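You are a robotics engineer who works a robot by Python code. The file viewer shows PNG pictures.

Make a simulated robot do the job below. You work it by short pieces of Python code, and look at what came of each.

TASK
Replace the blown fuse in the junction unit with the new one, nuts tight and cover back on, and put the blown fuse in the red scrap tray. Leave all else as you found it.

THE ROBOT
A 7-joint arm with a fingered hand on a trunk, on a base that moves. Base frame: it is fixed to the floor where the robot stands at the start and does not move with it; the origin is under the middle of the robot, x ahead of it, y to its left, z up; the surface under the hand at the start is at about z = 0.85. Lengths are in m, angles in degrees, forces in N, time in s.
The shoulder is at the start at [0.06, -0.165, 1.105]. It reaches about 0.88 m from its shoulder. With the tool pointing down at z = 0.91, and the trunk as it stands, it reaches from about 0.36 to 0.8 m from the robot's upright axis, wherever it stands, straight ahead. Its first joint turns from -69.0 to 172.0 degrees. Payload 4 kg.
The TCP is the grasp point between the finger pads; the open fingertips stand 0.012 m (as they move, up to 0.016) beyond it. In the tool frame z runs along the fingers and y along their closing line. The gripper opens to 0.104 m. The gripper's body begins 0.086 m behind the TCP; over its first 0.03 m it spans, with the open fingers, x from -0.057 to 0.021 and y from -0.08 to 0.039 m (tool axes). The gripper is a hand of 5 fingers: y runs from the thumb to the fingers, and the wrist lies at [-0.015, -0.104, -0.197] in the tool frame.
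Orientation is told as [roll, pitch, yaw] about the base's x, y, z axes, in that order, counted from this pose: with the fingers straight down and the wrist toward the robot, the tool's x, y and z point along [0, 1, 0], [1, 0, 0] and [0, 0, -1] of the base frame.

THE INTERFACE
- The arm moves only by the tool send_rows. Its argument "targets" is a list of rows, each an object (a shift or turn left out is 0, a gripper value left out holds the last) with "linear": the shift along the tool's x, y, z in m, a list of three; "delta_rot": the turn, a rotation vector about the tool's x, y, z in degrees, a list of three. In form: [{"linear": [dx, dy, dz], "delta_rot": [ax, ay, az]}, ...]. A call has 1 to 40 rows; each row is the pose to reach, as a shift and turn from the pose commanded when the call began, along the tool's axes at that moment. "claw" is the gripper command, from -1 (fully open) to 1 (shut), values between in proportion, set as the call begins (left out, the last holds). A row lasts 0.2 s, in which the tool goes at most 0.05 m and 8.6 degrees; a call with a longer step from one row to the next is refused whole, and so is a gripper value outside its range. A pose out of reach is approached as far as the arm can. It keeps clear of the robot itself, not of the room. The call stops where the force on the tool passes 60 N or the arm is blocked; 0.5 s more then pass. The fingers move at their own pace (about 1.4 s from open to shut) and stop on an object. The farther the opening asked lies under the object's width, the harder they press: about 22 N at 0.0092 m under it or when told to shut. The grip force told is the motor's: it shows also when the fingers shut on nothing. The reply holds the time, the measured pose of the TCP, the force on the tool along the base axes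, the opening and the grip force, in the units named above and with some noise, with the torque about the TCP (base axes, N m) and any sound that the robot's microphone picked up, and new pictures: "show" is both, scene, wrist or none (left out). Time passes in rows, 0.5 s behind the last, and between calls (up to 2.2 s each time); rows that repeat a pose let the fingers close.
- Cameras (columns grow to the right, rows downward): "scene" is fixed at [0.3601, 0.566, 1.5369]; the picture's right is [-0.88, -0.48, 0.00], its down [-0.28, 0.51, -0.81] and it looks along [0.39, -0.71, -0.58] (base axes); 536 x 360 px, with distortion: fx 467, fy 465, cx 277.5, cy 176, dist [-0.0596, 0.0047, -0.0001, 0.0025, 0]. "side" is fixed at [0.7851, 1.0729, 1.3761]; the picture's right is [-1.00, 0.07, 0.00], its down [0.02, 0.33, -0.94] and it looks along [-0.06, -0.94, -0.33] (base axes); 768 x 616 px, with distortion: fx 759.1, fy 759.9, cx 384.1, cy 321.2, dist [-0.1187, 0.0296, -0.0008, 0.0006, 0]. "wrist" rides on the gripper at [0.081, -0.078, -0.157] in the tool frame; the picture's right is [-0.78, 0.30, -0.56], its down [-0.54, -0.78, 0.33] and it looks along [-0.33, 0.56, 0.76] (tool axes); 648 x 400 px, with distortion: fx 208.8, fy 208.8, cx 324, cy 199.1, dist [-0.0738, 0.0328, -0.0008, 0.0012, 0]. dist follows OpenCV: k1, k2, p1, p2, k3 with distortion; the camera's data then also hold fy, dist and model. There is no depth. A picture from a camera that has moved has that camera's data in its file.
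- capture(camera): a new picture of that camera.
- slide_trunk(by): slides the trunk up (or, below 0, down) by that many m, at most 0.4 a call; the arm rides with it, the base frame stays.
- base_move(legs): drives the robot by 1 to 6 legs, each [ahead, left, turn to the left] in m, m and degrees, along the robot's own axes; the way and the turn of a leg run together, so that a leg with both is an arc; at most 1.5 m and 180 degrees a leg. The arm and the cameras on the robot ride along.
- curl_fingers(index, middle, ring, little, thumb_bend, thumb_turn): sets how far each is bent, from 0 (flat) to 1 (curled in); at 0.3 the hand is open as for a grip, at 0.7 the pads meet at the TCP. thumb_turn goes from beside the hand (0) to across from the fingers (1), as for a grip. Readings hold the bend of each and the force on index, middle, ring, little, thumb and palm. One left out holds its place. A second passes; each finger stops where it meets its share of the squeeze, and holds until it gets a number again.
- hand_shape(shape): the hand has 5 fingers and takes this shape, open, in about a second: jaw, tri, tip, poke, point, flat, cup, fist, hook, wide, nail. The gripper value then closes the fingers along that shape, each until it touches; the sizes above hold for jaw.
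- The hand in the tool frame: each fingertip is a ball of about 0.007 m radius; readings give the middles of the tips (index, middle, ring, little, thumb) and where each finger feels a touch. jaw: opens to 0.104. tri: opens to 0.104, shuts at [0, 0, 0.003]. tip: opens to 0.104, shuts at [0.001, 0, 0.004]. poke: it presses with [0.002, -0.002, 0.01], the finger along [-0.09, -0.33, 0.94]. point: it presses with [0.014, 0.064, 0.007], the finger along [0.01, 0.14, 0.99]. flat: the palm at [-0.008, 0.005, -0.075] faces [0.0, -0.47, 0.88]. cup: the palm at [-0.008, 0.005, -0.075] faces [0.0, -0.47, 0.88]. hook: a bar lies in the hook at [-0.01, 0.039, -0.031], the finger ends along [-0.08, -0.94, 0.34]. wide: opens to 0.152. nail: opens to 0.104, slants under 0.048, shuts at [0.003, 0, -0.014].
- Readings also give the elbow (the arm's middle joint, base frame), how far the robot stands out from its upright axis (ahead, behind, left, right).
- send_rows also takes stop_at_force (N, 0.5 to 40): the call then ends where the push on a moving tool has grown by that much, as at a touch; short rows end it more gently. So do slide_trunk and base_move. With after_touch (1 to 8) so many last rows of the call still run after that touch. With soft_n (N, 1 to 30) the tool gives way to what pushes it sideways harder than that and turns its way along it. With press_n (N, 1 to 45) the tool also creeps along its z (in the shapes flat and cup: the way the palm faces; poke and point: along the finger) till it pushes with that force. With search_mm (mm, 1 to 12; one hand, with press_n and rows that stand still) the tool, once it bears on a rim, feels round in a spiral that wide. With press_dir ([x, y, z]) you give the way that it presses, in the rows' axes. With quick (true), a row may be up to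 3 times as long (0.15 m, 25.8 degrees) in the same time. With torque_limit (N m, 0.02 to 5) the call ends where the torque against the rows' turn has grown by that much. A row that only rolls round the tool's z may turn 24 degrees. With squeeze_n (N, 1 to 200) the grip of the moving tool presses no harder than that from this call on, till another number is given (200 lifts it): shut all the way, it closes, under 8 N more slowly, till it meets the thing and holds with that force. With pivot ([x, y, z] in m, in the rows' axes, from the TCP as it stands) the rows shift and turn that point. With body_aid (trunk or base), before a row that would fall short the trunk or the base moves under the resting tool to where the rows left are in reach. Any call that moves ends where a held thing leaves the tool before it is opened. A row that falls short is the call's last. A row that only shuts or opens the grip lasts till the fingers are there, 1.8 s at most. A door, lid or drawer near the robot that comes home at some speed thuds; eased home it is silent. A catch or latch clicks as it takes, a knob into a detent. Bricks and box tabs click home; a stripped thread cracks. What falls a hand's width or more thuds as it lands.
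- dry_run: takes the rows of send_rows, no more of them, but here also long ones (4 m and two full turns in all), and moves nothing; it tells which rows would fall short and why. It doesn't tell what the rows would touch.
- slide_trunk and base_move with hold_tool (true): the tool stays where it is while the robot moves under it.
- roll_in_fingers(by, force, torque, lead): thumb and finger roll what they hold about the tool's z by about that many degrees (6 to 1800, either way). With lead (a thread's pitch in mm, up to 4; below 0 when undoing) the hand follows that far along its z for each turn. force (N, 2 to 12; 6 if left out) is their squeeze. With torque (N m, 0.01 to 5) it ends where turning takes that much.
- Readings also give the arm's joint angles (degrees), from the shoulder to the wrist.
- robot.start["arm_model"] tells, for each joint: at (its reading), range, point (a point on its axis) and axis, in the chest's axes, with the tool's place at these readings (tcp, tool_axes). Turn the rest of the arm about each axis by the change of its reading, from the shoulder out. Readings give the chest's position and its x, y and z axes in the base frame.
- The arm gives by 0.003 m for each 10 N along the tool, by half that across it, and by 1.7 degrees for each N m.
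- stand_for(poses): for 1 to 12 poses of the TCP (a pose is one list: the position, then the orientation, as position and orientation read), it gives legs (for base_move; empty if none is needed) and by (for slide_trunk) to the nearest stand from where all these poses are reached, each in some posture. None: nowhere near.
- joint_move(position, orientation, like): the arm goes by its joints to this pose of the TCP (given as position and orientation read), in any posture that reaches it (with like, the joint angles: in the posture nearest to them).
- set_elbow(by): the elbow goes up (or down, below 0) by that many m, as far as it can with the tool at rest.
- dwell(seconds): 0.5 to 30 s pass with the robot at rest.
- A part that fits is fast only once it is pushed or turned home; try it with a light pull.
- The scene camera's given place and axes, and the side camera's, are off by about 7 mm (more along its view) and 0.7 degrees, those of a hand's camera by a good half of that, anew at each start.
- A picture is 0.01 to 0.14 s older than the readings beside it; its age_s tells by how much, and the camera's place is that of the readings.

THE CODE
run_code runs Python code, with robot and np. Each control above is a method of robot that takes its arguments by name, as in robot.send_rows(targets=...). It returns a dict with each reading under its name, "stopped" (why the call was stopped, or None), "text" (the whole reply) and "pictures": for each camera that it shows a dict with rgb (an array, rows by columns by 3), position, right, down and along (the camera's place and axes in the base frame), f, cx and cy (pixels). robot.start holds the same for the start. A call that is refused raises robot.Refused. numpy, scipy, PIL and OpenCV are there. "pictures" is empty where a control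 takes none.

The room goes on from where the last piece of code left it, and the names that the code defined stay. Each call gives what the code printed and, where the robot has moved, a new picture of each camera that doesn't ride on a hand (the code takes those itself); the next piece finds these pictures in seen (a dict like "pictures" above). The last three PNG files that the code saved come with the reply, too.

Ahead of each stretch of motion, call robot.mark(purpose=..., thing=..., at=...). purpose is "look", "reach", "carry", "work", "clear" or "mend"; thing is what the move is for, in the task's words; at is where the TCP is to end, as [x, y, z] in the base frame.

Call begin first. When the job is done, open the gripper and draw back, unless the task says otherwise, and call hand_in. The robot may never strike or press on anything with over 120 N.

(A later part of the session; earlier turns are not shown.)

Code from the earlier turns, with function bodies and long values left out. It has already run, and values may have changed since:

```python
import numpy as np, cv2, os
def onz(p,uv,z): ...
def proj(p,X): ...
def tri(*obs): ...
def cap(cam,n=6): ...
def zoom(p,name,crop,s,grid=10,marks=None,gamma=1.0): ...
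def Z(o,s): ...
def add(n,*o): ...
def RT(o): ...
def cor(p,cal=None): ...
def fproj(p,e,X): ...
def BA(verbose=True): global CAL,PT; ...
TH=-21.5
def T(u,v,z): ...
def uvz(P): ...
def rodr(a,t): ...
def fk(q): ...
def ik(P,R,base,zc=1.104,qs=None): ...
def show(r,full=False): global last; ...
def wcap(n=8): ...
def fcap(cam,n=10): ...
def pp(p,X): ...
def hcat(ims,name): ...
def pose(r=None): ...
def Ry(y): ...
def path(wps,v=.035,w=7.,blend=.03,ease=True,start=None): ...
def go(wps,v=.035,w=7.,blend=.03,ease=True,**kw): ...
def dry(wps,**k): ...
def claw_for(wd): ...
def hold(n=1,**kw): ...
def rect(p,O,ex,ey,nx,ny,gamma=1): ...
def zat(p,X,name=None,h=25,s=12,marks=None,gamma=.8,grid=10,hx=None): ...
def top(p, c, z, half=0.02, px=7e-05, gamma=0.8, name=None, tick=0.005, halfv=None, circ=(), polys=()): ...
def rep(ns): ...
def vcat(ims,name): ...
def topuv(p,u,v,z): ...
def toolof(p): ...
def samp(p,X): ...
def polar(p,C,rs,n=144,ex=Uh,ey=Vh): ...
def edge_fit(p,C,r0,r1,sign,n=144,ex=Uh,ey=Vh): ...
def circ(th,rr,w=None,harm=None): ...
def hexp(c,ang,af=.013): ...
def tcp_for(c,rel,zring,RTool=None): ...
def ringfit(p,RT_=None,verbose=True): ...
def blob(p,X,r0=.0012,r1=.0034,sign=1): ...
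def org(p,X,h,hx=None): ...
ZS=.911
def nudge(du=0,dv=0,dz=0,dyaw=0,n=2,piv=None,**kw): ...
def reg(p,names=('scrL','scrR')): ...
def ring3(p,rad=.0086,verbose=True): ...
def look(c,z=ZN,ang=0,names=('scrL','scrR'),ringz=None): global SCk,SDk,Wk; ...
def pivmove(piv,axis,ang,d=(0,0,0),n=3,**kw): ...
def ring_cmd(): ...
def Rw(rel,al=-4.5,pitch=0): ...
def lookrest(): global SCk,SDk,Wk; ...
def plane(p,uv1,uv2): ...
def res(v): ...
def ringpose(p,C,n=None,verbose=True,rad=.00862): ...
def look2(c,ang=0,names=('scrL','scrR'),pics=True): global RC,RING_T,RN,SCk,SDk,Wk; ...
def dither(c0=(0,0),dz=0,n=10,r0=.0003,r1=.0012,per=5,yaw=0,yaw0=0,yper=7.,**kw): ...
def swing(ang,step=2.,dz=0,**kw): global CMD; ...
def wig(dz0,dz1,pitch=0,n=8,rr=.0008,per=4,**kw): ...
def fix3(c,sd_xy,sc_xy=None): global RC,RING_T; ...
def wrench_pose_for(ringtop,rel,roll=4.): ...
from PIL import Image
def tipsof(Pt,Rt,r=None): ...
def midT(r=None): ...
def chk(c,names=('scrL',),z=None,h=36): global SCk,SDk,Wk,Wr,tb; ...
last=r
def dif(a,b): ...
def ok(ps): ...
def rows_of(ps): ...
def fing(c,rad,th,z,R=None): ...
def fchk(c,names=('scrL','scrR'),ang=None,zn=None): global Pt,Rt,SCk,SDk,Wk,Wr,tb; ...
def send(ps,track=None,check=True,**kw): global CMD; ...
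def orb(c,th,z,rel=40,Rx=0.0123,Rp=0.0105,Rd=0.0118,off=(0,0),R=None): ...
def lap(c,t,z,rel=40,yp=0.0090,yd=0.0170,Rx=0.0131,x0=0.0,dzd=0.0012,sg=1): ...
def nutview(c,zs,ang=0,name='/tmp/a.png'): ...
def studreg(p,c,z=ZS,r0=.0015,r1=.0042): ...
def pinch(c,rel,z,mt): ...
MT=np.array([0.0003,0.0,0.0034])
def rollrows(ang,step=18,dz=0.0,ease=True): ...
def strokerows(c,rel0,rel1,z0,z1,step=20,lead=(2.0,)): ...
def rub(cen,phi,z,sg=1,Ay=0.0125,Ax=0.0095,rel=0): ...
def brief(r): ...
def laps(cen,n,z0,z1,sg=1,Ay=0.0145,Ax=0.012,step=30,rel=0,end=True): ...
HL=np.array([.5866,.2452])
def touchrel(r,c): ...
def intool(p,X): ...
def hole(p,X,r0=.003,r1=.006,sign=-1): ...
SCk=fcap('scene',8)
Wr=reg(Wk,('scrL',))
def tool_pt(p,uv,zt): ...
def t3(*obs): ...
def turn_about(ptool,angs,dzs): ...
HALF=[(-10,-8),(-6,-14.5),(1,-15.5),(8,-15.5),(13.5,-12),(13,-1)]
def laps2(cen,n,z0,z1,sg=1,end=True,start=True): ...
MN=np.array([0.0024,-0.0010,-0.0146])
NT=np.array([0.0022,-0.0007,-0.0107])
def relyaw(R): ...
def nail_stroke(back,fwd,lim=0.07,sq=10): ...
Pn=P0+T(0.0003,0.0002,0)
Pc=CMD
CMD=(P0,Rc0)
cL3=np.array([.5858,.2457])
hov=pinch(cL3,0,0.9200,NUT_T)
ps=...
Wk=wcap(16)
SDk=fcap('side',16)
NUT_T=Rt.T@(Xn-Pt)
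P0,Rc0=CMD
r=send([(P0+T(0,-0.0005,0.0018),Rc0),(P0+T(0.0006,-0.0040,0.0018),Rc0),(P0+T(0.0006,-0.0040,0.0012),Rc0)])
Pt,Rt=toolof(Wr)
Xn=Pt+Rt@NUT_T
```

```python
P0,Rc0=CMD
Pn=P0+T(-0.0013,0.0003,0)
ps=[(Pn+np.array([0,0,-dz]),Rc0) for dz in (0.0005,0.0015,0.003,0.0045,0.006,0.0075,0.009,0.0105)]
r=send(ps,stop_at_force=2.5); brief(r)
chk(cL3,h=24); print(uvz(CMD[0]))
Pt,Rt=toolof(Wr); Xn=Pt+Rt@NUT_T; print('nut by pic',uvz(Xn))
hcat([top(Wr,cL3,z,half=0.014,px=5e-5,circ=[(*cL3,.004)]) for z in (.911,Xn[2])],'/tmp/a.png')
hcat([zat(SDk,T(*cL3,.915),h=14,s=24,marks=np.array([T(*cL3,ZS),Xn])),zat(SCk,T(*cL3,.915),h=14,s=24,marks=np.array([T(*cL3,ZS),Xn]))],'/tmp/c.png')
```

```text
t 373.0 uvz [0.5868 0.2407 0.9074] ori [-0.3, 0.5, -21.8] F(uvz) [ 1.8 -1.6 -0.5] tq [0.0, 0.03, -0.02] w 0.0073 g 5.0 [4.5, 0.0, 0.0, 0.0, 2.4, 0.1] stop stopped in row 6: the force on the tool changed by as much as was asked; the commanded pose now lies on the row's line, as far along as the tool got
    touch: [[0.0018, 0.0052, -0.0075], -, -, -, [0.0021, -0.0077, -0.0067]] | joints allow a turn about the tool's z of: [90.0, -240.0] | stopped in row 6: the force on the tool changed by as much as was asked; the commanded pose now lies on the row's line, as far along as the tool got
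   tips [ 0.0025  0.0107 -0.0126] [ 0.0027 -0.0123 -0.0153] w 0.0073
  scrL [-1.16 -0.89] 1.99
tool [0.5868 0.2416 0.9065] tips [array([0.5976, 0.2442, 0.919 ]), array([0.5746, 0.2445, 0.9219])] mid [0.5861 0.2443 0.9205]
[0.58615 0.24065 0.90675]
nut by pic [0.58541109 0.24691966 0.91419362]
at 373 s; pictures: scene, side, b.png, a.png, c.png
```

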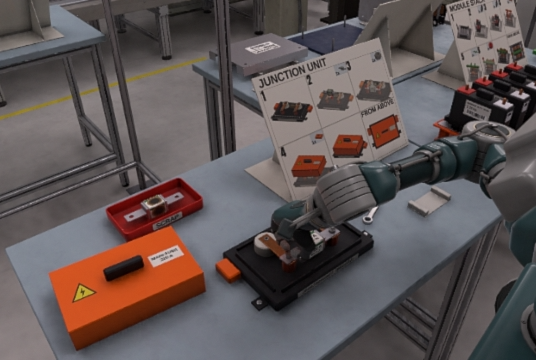

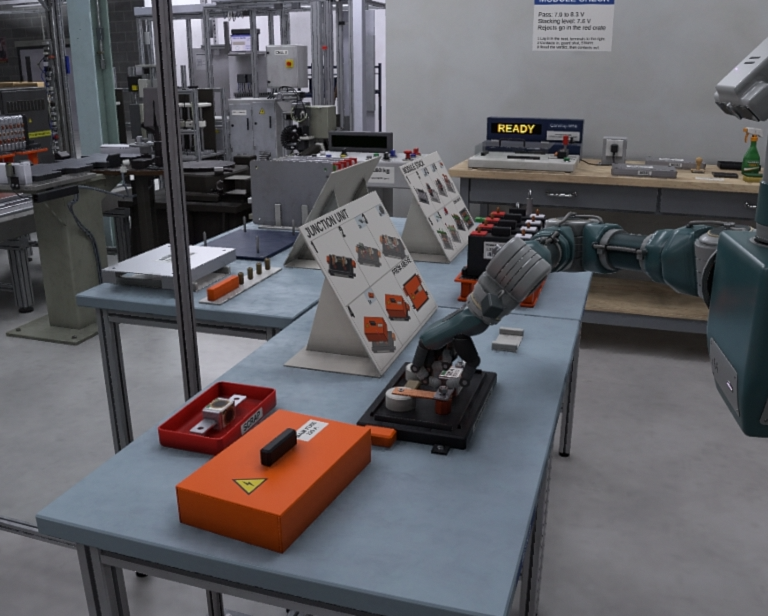

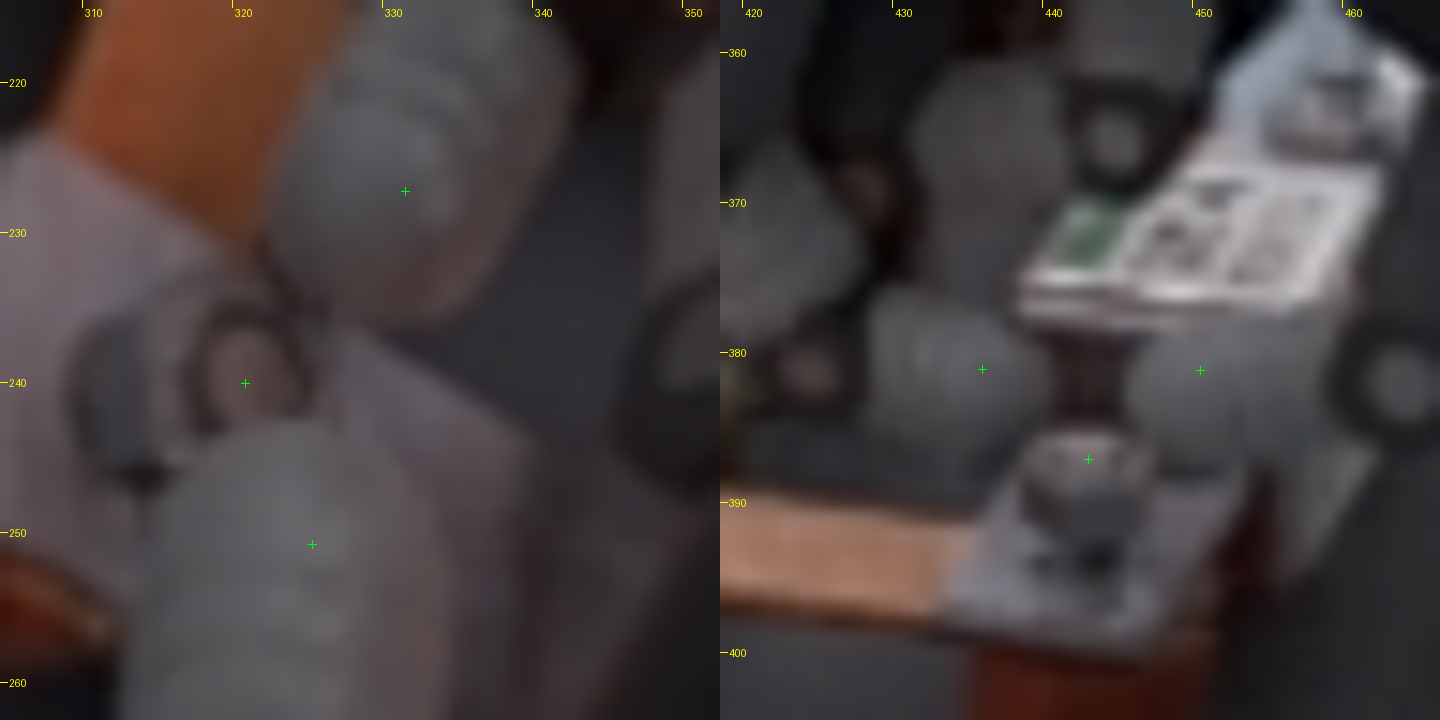

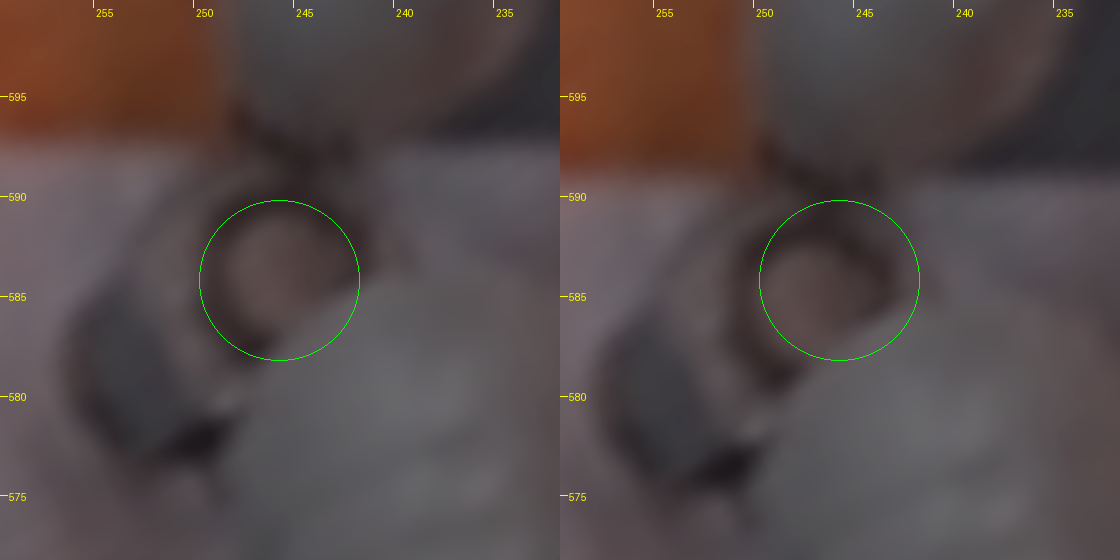

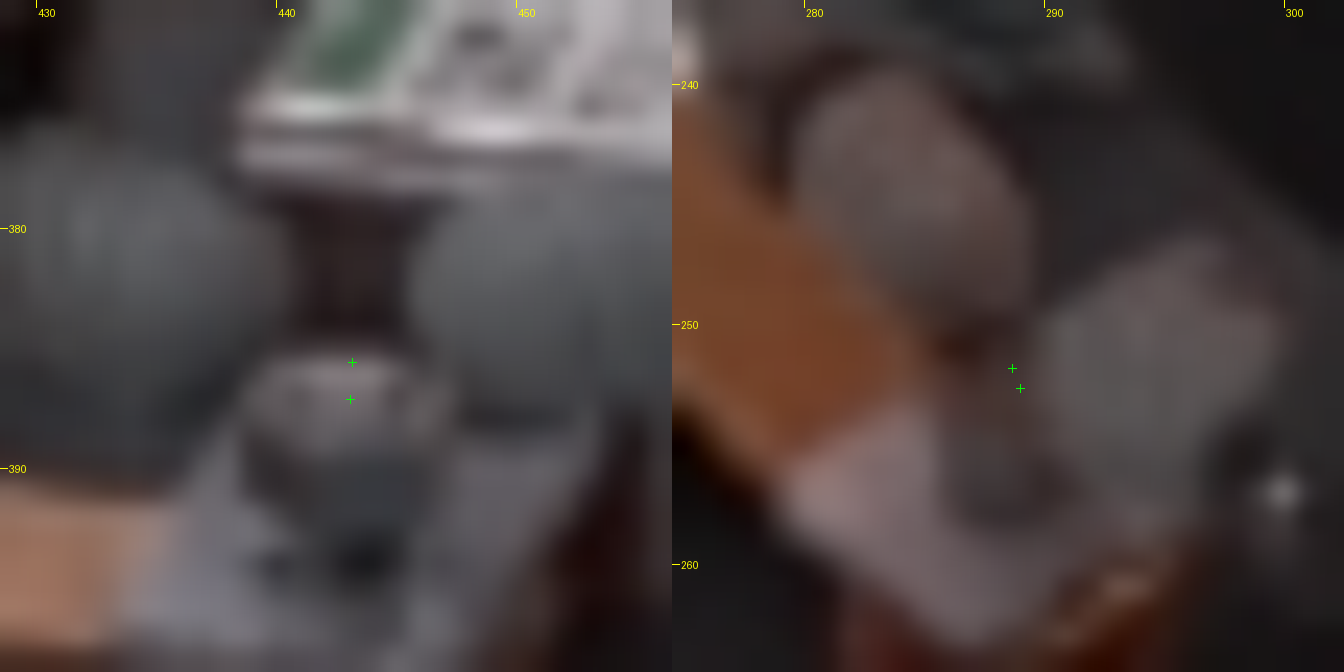

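```python
import inspect
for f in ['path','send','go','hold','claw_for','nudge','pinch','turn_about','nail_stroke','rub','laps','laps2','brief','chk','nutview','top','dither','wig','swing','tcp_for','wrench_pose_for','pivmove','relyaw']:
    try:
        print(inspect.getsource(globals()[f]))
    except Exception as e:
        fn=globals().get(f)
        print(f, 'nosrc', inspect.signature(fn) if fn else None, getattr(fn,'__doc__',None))
print(MT,MN,NT,NUT_T)
print(brief(last) if last else None)
```

```text
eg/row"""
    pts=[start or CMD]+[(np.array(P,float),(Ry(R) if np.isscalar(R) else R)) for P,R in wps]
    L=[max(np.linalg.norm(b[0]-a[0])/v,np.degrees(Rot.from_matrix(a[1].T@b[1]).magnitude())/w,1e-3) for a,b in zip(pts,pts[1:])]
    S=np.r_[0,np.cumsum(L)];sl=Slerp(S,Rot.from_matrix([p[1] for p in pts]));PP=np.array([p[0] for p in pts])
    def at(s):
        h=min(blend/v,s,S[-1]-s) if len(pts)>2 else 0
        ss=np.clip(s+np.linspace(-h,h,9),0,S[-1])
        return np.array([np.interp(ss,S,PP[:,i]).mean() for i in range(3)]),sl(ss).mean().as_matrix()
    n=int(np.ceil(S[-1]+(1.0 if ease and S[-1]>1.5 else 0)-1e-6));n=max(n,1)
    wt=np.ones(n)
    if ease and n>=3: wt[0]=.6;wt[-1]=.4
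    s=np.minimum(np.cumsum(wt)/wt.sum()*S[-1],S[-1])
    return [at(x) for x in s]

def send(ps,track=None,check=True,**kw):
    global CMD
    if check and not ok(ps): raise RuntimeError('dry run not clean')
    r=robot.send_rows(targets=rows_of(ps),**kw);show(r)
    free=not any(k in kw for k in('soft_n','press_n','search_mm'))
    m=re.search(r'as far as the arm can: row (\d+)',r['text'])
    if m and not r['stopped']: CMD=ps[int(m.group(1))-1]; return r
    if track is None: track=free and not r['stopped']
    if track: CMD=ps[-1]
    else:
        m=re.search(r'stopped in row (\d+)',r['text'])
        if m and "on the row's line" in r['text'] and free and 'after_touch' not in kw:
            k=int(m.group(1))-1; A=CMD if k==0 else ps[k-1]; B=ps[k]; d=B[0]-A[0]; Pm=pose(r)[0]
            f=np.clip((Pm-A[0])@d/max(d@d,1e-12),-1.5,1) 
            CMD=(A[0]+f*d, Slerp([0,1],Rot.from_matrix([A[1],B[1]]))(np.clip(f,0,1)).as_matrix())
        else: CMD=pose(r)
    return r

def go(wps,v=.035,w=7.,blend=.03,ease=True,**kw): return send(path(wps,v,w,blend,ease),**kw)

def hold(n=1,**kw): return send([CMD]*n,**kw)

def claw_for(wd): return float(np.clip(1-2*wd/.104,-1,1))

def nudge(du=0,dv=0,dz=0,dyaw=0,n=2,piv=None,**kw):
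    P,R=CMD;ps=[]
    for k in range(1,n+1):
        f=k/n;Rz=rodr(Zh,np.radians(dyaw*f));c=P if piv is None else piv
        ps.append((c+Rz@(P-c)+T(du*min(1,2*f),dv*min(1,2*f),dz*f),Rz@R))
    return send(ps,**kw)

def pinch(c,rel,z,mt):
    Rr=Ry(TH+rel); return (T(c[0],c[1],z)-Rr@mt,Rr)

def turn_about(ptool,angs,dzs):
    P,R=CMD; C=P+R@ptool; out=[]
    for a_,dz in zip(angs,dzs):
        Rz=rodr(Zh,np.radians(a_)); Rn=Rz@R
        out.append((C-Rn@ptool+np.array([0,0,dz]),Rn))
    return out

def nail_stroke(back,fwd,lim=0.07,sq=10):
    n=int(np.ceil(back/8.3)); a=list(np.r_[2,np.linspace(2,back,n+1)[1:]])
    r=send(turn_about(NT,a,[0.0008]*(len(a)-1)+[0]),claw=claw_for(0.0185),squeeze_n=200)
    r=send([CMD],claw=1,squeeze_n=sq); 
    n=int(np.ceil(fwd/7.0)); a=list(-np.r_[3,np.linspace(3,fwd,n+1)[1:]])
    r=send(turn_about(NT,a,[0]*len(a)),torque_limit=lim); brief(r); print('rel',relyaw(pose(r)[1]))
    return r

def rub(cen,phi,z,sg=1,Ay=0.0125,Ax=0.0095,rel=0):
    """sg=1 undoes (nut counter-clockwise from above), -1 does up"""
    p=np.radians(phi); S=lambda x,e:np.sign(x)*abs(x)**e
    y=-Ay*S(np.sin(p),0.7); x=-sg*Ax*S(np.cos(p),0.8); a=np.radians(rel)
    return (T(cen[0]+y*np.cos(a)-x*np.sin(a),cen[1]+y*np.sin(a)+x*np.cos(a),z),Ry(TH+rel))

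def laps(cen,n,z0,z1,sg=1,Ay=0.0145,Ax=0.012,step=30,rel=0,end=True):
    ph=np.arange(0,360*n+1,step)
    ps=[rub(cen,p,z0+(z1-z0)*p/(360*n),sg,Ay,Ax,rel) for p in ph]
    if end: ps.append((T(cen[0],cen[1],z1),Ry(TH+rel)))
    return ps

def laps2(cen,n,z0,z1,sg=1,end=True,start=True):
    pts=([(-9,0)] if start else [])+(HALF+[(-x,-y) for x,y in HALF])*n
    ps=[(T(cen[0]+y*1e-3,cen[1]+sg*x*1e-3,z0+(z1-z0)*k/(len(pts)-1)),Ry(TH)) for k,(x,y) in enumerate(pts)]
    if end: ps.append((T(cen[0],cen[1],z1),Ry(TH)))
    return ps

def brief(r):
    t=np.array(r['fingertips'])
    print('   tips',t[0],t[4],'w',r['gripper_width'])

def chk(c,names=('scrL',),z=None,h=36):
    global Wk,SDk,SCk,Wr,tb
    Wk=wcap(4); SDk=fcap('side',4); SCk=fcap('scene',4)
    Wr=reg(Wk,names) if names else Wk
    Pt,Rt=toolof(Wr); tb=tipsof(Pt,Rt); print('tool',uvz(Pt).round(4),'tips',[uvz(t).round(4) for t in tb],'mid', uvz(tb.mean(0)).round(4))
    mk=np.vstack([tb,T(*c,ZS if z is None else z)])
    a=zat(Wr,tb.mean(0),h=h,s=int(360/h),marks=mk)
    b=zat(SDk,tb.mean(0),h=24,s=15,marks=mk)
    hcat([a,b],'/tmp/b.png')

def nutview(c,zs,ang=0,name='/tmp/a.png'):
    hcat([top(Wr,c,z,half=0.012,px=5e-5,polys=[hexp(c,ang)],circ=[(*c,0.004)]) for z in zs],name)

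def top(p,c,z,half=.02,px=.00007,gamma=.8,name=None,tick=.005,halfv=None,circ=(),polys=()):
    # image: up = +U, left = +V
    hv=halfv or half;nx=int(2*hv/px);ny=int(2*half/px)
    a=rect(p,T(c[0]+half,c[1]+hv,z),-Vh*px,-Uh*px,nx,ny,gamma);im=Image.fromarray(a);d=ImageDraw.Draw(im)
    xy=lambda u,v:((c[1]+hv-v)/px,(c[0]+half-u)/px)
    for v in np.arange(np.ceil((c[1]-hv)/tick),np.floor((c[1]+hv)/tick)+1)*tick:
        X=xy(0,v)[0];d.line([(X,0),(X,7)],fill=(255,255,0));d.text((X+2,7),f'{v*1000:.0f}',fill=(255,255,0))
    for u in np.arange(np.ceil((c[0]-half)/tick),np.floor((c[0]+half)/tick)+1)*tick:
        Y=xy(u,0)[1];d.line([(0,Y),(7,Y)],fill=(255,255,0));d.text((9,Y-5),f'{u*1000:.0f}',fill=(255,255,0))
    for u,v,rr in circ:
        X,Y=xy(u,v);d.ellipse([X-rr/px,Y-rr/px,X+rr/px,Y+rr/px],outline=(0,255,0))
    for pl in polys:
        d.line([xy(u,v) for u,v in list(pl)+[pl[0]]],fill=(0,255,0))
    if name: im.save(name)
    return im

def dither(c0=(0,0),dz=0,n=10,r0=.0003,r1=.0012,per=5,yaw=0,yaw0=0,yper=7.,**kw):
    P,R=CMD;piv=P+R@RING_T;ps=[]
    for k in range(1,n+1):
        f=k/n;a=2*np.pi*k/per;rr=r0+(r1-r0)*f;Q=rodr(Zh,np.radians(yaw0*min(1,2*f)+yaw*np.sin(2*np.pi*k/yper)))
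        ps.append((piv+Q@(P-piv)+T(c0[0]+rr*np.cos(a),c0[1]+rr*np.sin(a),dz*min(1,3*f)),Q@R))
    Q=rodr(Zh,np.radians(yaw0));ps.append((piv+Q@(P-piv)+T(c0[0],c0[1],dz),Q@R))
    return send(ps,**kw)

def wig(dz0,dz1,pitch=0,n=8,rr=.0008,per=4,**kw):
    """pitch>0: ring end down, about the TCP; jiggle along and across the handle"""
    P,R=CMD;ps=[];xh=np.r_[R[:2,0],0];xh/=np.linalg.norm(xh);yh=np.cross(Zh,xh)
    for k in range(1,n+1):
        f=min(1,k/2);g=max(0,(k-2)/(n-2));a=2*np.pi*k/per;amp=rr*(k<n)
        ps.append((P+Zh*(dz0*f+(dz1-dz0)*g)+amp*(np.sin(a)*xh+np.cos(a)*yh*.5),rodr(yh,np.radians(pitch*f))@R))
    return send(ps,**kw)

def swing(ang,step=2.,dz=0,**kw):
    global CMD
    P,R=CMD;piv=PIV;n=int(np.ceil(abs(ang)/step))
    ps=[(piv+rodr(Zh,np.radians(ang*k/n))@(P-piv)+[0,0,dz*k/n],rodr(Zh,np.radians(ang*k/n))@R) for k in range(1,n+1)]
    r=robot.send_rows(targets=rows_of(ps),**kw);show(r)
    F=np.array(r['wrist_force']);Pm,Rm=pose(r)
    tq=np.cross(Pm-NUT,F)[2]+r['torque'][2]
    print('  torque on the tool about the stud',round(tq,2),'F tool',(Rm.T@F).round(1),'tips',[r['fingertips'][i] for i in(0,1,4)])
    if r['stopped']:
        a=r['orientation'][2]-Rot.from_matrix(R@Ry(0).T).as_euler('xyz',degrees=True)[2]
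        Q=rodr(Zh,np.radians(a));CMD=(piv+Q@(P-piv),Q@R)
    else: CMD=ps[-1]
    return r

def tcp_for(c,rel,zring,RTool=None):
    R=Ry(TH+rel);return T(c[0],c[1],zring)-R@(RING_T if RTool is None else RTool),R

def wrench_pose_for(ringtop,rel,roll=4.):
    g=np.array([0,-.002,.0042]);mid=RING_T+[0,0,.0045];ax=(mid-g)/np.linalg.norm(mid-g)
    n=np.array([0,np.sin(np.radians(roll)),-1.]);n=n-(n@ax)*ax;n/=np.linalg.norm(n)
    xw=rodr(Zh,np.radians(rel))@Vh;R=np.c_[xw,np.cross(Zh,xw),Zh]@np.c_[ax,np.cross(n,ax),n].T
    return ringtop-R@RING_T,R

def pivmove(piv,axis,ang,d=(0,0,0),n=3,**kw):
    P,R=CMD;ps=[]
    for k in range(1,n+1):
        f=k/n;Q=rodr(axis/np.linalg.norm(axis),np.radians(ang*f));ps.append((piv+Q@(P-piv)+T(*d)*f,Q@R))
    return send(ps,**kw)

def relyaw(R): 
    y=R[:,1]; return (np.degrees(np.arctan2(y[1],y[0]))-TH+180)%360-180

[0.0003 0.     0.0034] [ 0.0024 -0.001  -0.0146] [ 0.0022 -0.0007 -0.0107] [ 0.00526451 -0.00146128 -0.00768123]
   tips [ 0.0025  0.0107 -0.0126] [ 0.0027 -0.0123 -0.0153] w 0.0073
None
at 373 s; pictures: none, as the robot has not moved
```

```python
print(last['text'])
print(HALF)
chk(HL,('scrL',),z=0.909)
nutview(cL3,[0.911,0.905])
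Image.fromarray(Wk['rgb']).resize((1296,800),Image.LANCZOS).save('/tmp/c.png')
```

```text
clock: 373.0
position: [0.6342, 0.0089, 0.9074]
orientation: [-0.3, 0.5, -21.8]
wrist_force: [1.1, -2.1, -0.5]
torque: [0.0, 0.03, -0.02]
gripper_width: 0.0073
finger_force: 5.0
shape: nail
bend: [0.74, 1.0, 1.0, 1.0, 0.5, 1.0]
finger forces: [4.5, 0.0, 0.0, 0.0, 2.4, 0.1]
fingertips: [[0.0025, 0.0107, -0.0126], [-0.0094, -0.002, -0.0566], [-0.0248, -0.0053, -0.0636], [-0.0372, -0.0061, -0.0704], [0.0027, -0.0123, -0.0153]]
touch: [[0.0018, 0.0052, -0.0075], -, -, -, [0.0021, -0.0077, -0.0067]]
joint angles: [79.2, 54.8, -79.6, 131.0, 49.8, -91.3, 82.0]
elbow: [0.3688, -0.2364, 1.0758]
joints allow a turn about the tool's z of: [90.0, -240.0]
trunk travel left (down, up): [-0.609, 0.301]
robot x, y, heading: [0.2055, 0.2461, -12.9]
stands out: [0.53, 0.24, 0.24, 0.502]
chest position: [0.2034, 0.2409, 1.1141]
chest axes: [[0.9749, -0.2225, -0.0026], [0.2225, 0.9749, 0.0031], [0.0018, -0.0036, 1.0]]
stopped in row 6: the force on the tool changed by as much as was asked; the commanded pose now lies on the row's line, as far along as the tool got
[(-10, -8), (-6, -14.5), (1, -15.5), (8, -15.5), (13.5, -12), (13, -1)]
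  scrL [-1.14 -0.88] 1.99
tool [0.5868 0.2416 0.9065] tips [array([0.5976, 0.2441, 0.919 ]), array([0.5746, 0.2444, 0.9219])] mid [0.5861 0.2443 0.9205]
at 373 s; pictures: b.png, a.png, c.png
```

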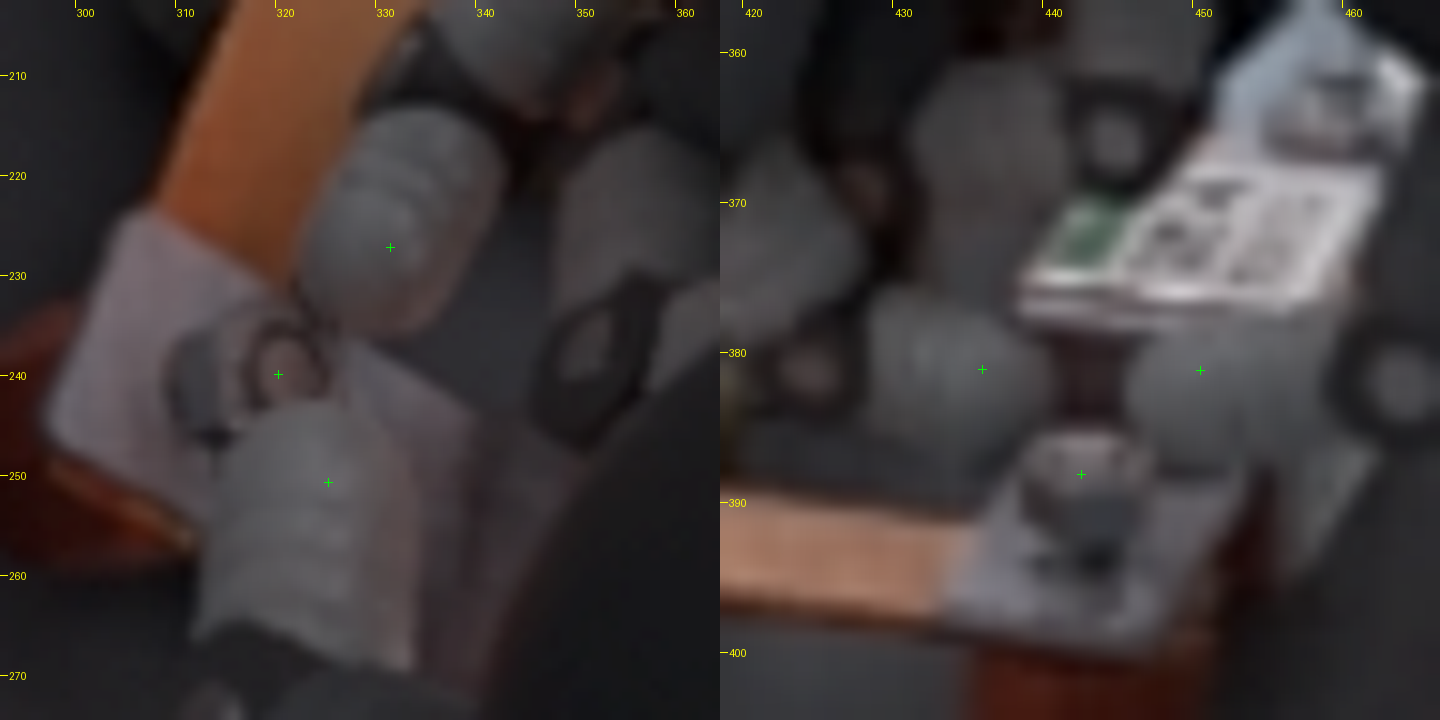

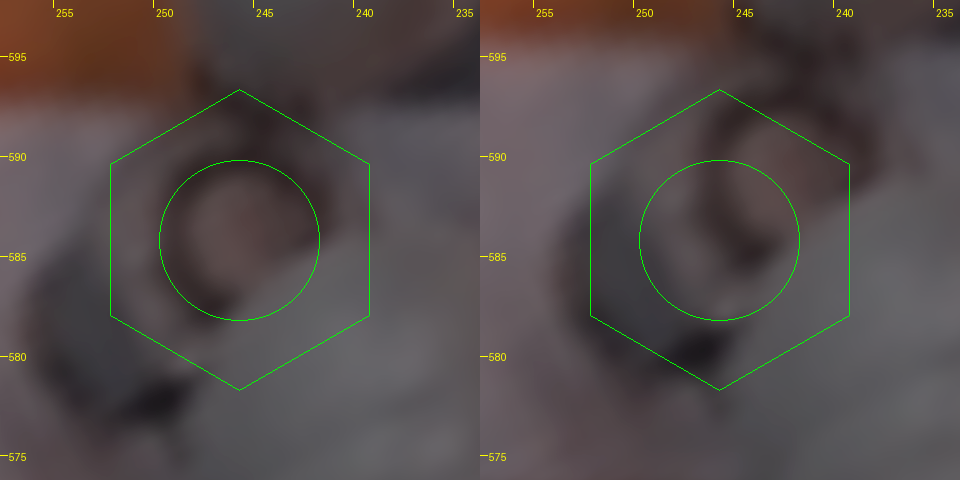

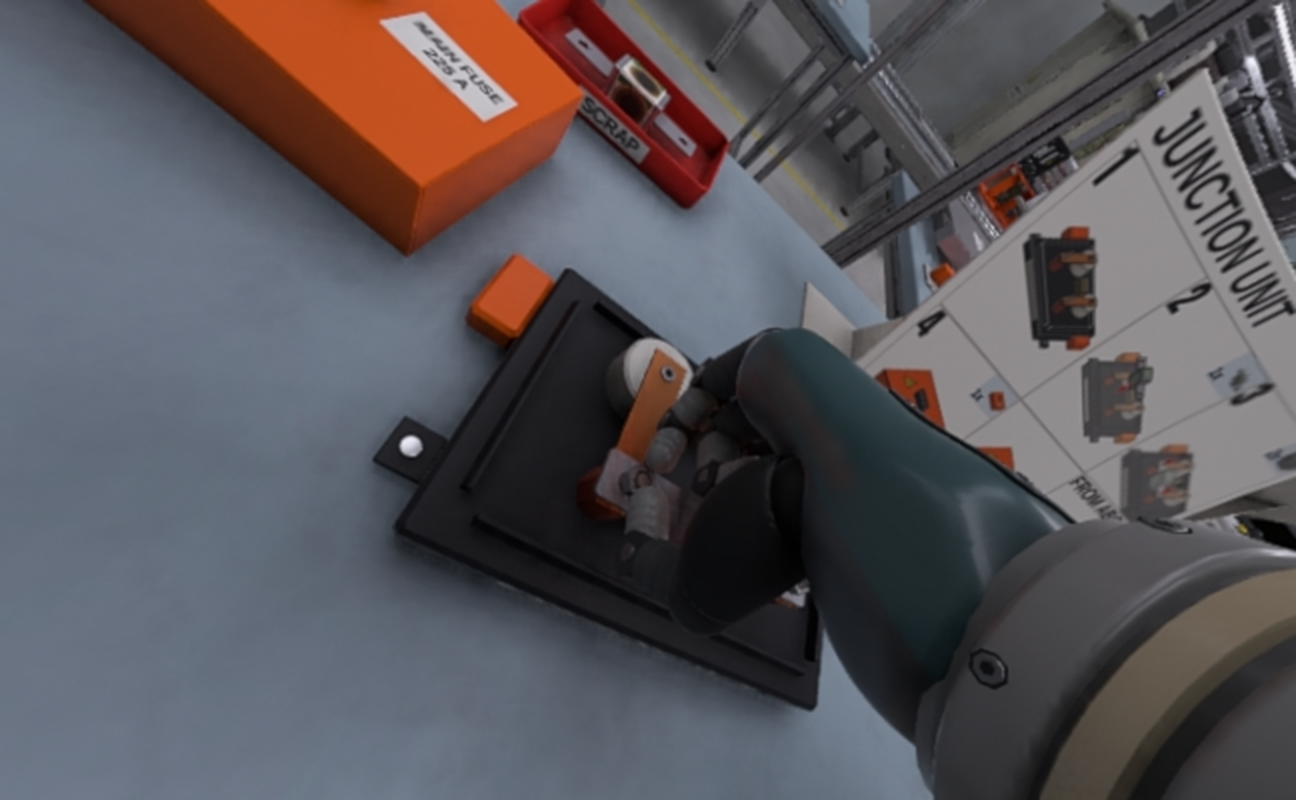

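```python
P0,R0=CMD
tgt=P0+T(-0.0002,0.0014,-0.0060)
robot.mark(purpose='work',thing='left nut',at=[float(x) for x in tgt])
r=send([CMD,(P0+T(-0.0002,0.0014,-0.001),R0),(P0+T(-0.0002,0.0014,-0.0035),R0),(tgt,R0)],claw=claw_for(0.0185),squeeze_n=200,stop_at_force=4)
brief(r)
chk(HL,('scrL',),z=0.909)
```

```text
t 374.8 uvz [0.5864 0.2422 0.8997] ori [-0.3, 0.5, -21.8] F(uvz) [-0.4  0.1 -0.2] tq [0.03, 0.02, 0.01] w 0.0184 g 0.2 [0.1, 0.1, 0.0, 0.0, 0.1, 0.0] stop None
    joints allow a turn about the tool's z of: [90.0, -240.0]
   tips [ 0.0028  0.0173 -0.0128] [ 0.0035 -0.017  -0.015 ] w 0.0184
  scrL [ 0.66 -0.27] 1.93
tool [0.5863 0.2425 0.8999] tips [array([0.6037, 0.2454, 0.9126]), array([0.5694, 0.2461, 0.915 ])] mid [0.5866 0.2458 0.9138]
at 375 s; pictures: scene, side, b.png
```

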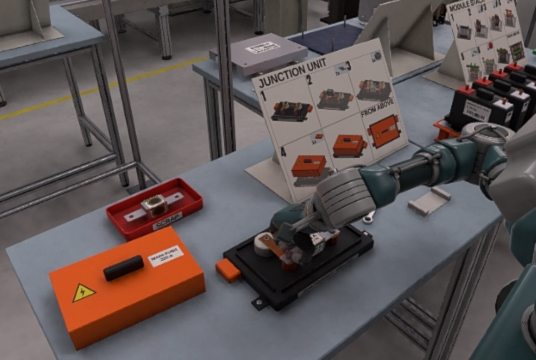

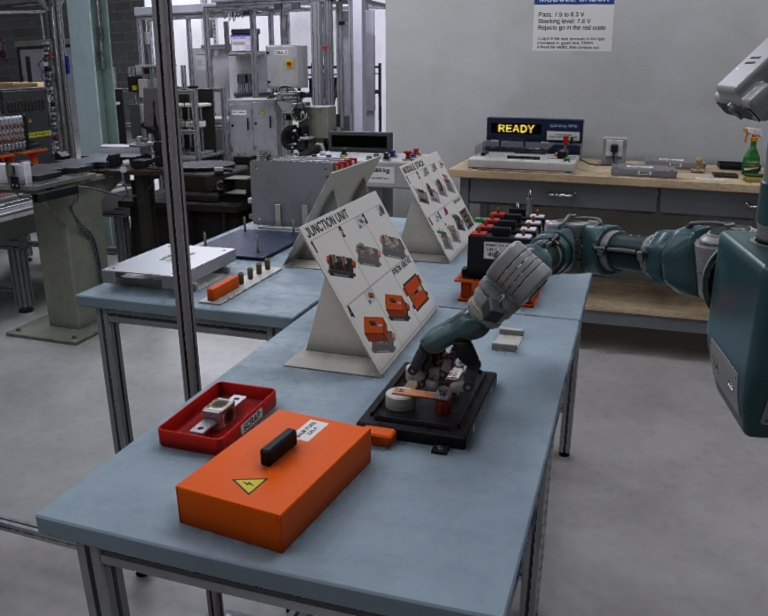

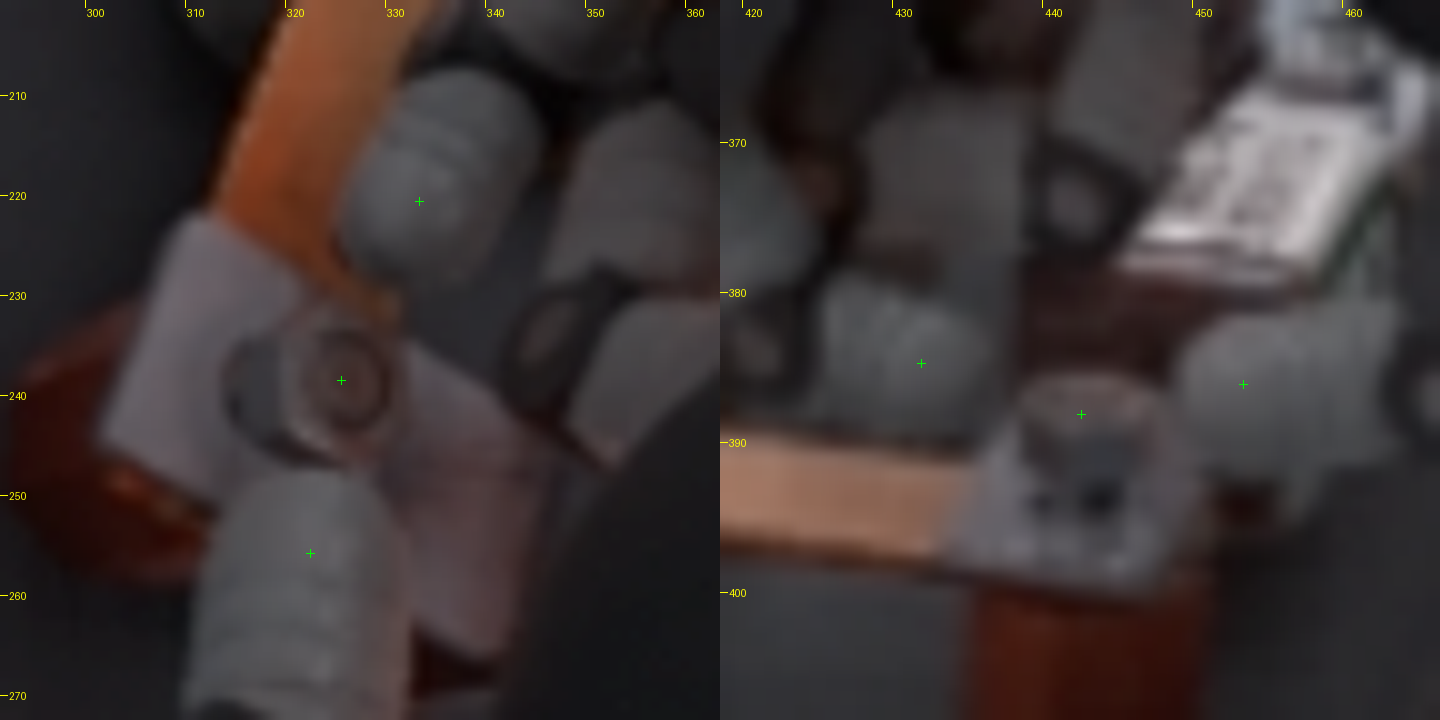

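```python
r=send([CMD],claw=1,squeeze_n=8); brief(r)
a=[-3,-9,-16,-23,-30,-36,-41]
r=send(turn_about(NT,a,list(np.linspace(-0.0006,-0.0016,len(a)))),torque_limit=0.09); brief(r); print(relyaw(pose(r)[1]))
chk(HL,('scrL',),z=0.909)
nutview(cL3,[0.911,0.9045])
```

```text
t 376.1 uvz [0.5865 0.2423 0.9   ] ori [-0.3, 0.4, -21.8] F(uvz) [1.4 0.1 1.6] tq [-0.01, -0.01, 0.02] w 0.0092 g 7.6 [6.8, 0.1, 0.2, 0.0, 5.0, 0.0] stop None
    mean force: [0.59, -0.6, 0.7] | touch: [[0.001, 0.0057, -0.0089], -, -, -, [0.0016, -0.008, -0.0108]] | joints allow a turn about the tool's z of: [90.0, -240.0]
   tips [ 0.0029  0.0098 -0.0144] [ 0.0028 -0.0138 -0.0165] w 0.0092
t 378.0 uvz [0.5842 0.2424 0.8998] ori [-0.5, 0.2, -62.8] F(uvz) [-0.9  0.1  5.2] tq [0.0, 0.02, 0.03] w 0.0088 g 8.1 [7.7, 0.0, 0.1, 0.0, 9.9, 0.0] stop None
    touch: [[0.0008, 0.0046, -0.0089], -, -, -, [0.0006, -0.0082, -0.0113]] | joints allow a turn about the tool's z of: [50.0, -280.0]
   tips [ 0.0036  0.0109 -0.0141] [ 0.0023 -0.0128 -0.0161] w 0.0088
-41.30000000000001
  scrL [ 0.32 -1.13] 2.11
tool [0.5851 0.2433 0.9015] tips [array([0.5958, 0.2389, 0.9155]), array([0.5771, 0.2535, 0.9176])] mid [0.5864 0.2462 0.9166]
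at 378 s; pictures: scene, side, b.png, a.png
```

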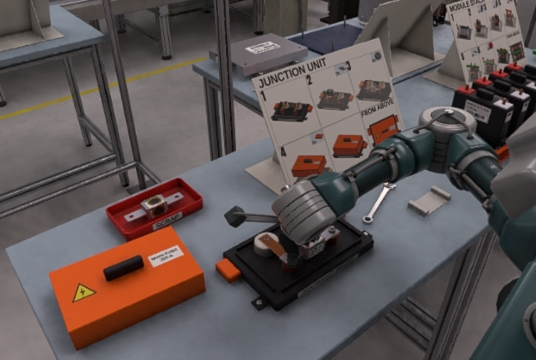

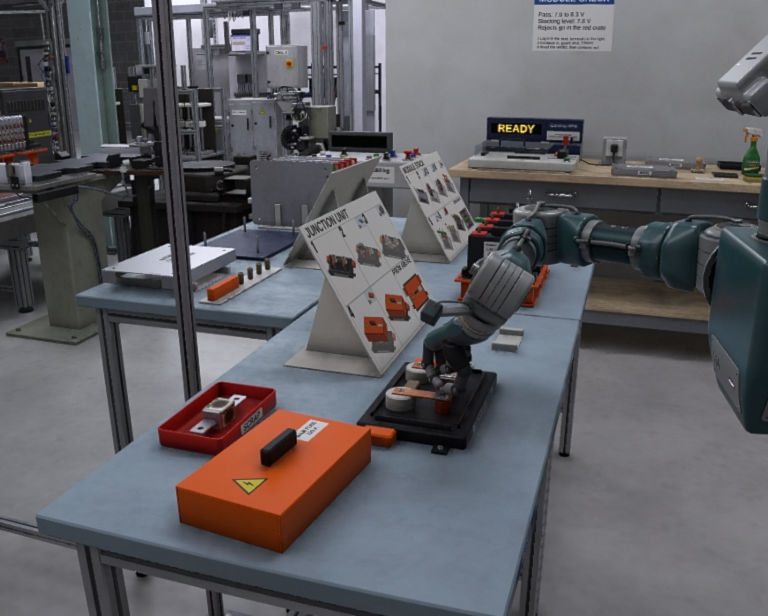

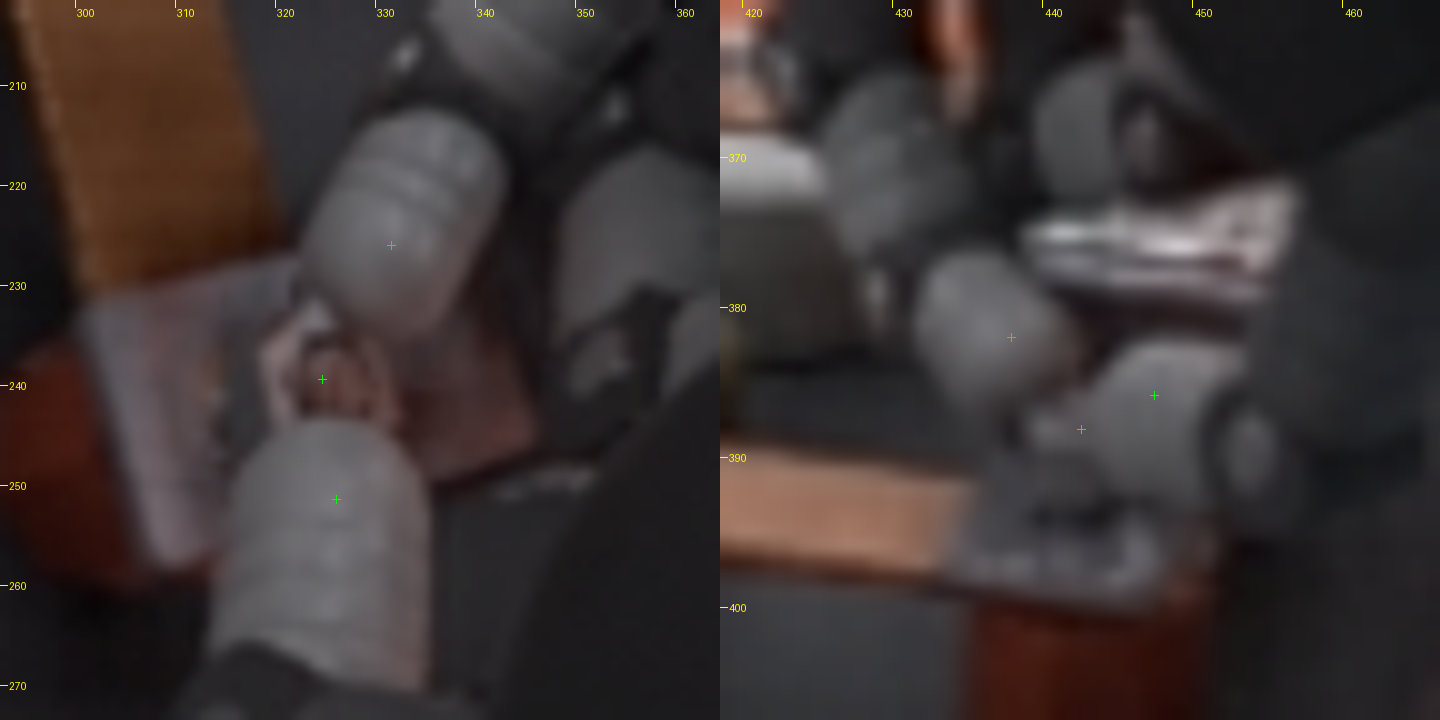

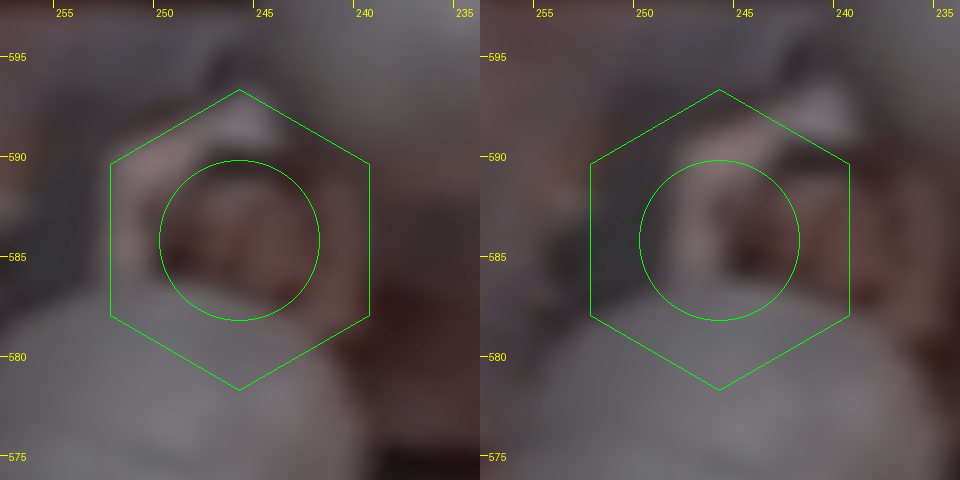

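```python
robot.mark(purpose='reach',thing='left nut',at=[float(x) for x in T(*HL,0.913)])
P,R=CMD
ps=[(P+[0,0,0.001],R)]+path([(P+[0,0,0.010],Ry(TH-36)),(T(*HL,0.931),Ry(TH))],v=.012,w=8.,blend=.004,start=(P+[0,0,0.001],R))
r=send(ps,claw=claw_for(0.021),squeeze_n=200); brief(r)
r=robot.hand_shape('tip'); show(r); brief(r)
ps=[(T(*HL,0.931),Ry(TH))]*3+[(T(*HL,z),Ry(TH)) for z in (0.927,0.922,0.917,0.914,0.913)]
r=send(ps,claw=claw_for(0.0205)); brief(r)
chk(HL,('scrL',),z=0.909)
```

```text
t 381.8 uvz [0.587  0.2464 0.9297] ori [-0.4, 0.3, -21.4] F(uvz) [ 0.5 -0.7 -1.1] tq [0.01, 0.01, 0.02] w 0.0206 g 0.1 [0.0, 0.0, 0.0, 0.1, 0.0, 0.0] stop None
    joints allow a turn about the tool's z of: [90.0, -240.0]
   tips [ 0.0018  0.0184 -0.013 ] [ 0.002  -0.0189 -0.0149] w 0.0206
Traceback (most recent call last):
  File "code163", line 5, in <module>
    r=robot.hand_shape('tip'); show(r); brief(r)
TypeError: Robot.__getattr__.<locals>.call() takes 0 positional arguments but 1 was given
at 382 s; pictures: scene, side
```

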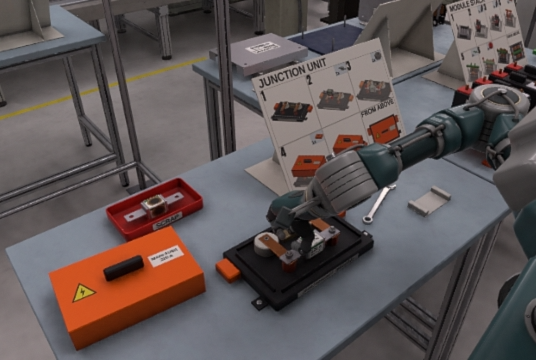

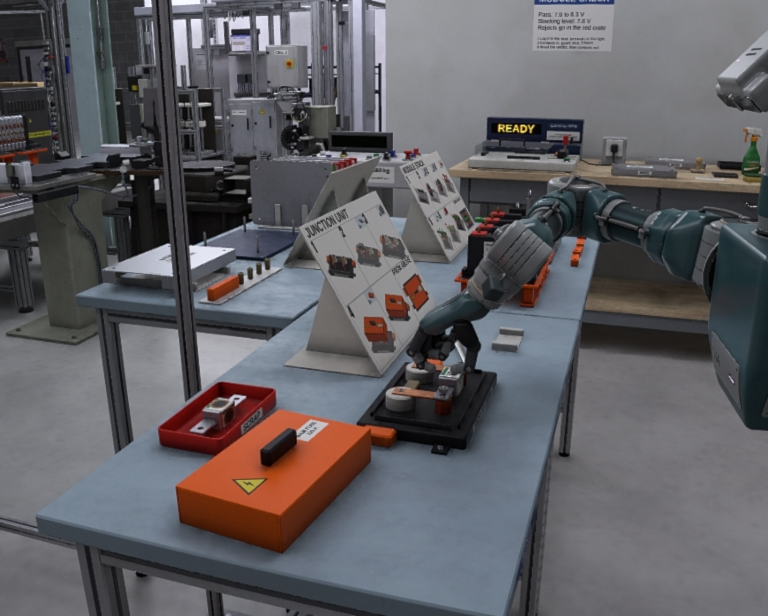

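```python
r=robot.hand_shape(shape='tip'); show(r); brief(r)
off=T(-0.0002,-0.0008,0.0012)
ps=[(T(*HL,0.931),Ry(TH))]*3+[(T(*HL,z)+off,Ry(TH)) for z in (0.927,0.922,0.917,0.914,0.913)]
r=send(ps,claw=claw_for(0.0205)); brief(r)
chk(HL,('scrL',),z=0.909)
```

```text
t 382.6 uvz [0.5872 0.2463 0.9297] ori [-0.2, 0.3, -21.5] F(uvz) [-0.8 -1.   0. ] tq [-0.01, 0.01, 0.02] w 0.093 g 0.0 [0.0, 0.0, 0.0, 0.0, 0.0, 0.0] stop None
   tips [-0.0004  0.057   0.0035] [ 0.0004 -0.058   0.0019] w 0.093
t 385.8 uvz [0.5869 0.2446 0.9149] ori [-0.3, 0.4, -21.5] F(uvz) [-0.1 -0.9  0.6] tq [-0.01, -0.02, 0.0] w 0.0191 g 0.1 [0.0, 0.1, 0.1, 0.1, 0.2, 0.0] stop None
    joints allow a turn about the tool's z of: [90.0, -240.0]
   tips [0.0005 0.0167 0.0037] [ 0.0002 -0.0186  0.0032] w 0.0191
  scrL [ 0.18 -0.09] 2.07
tool [0.5871 0.2448 0.9135] tips [array([0.6038, 0.2453, 0.9096]), array([0.5685, 0.245 , 0.9104])] mid [0.5861 0.2451 0.91  ]
at 386 s; pictures: scene, side, b.png
```

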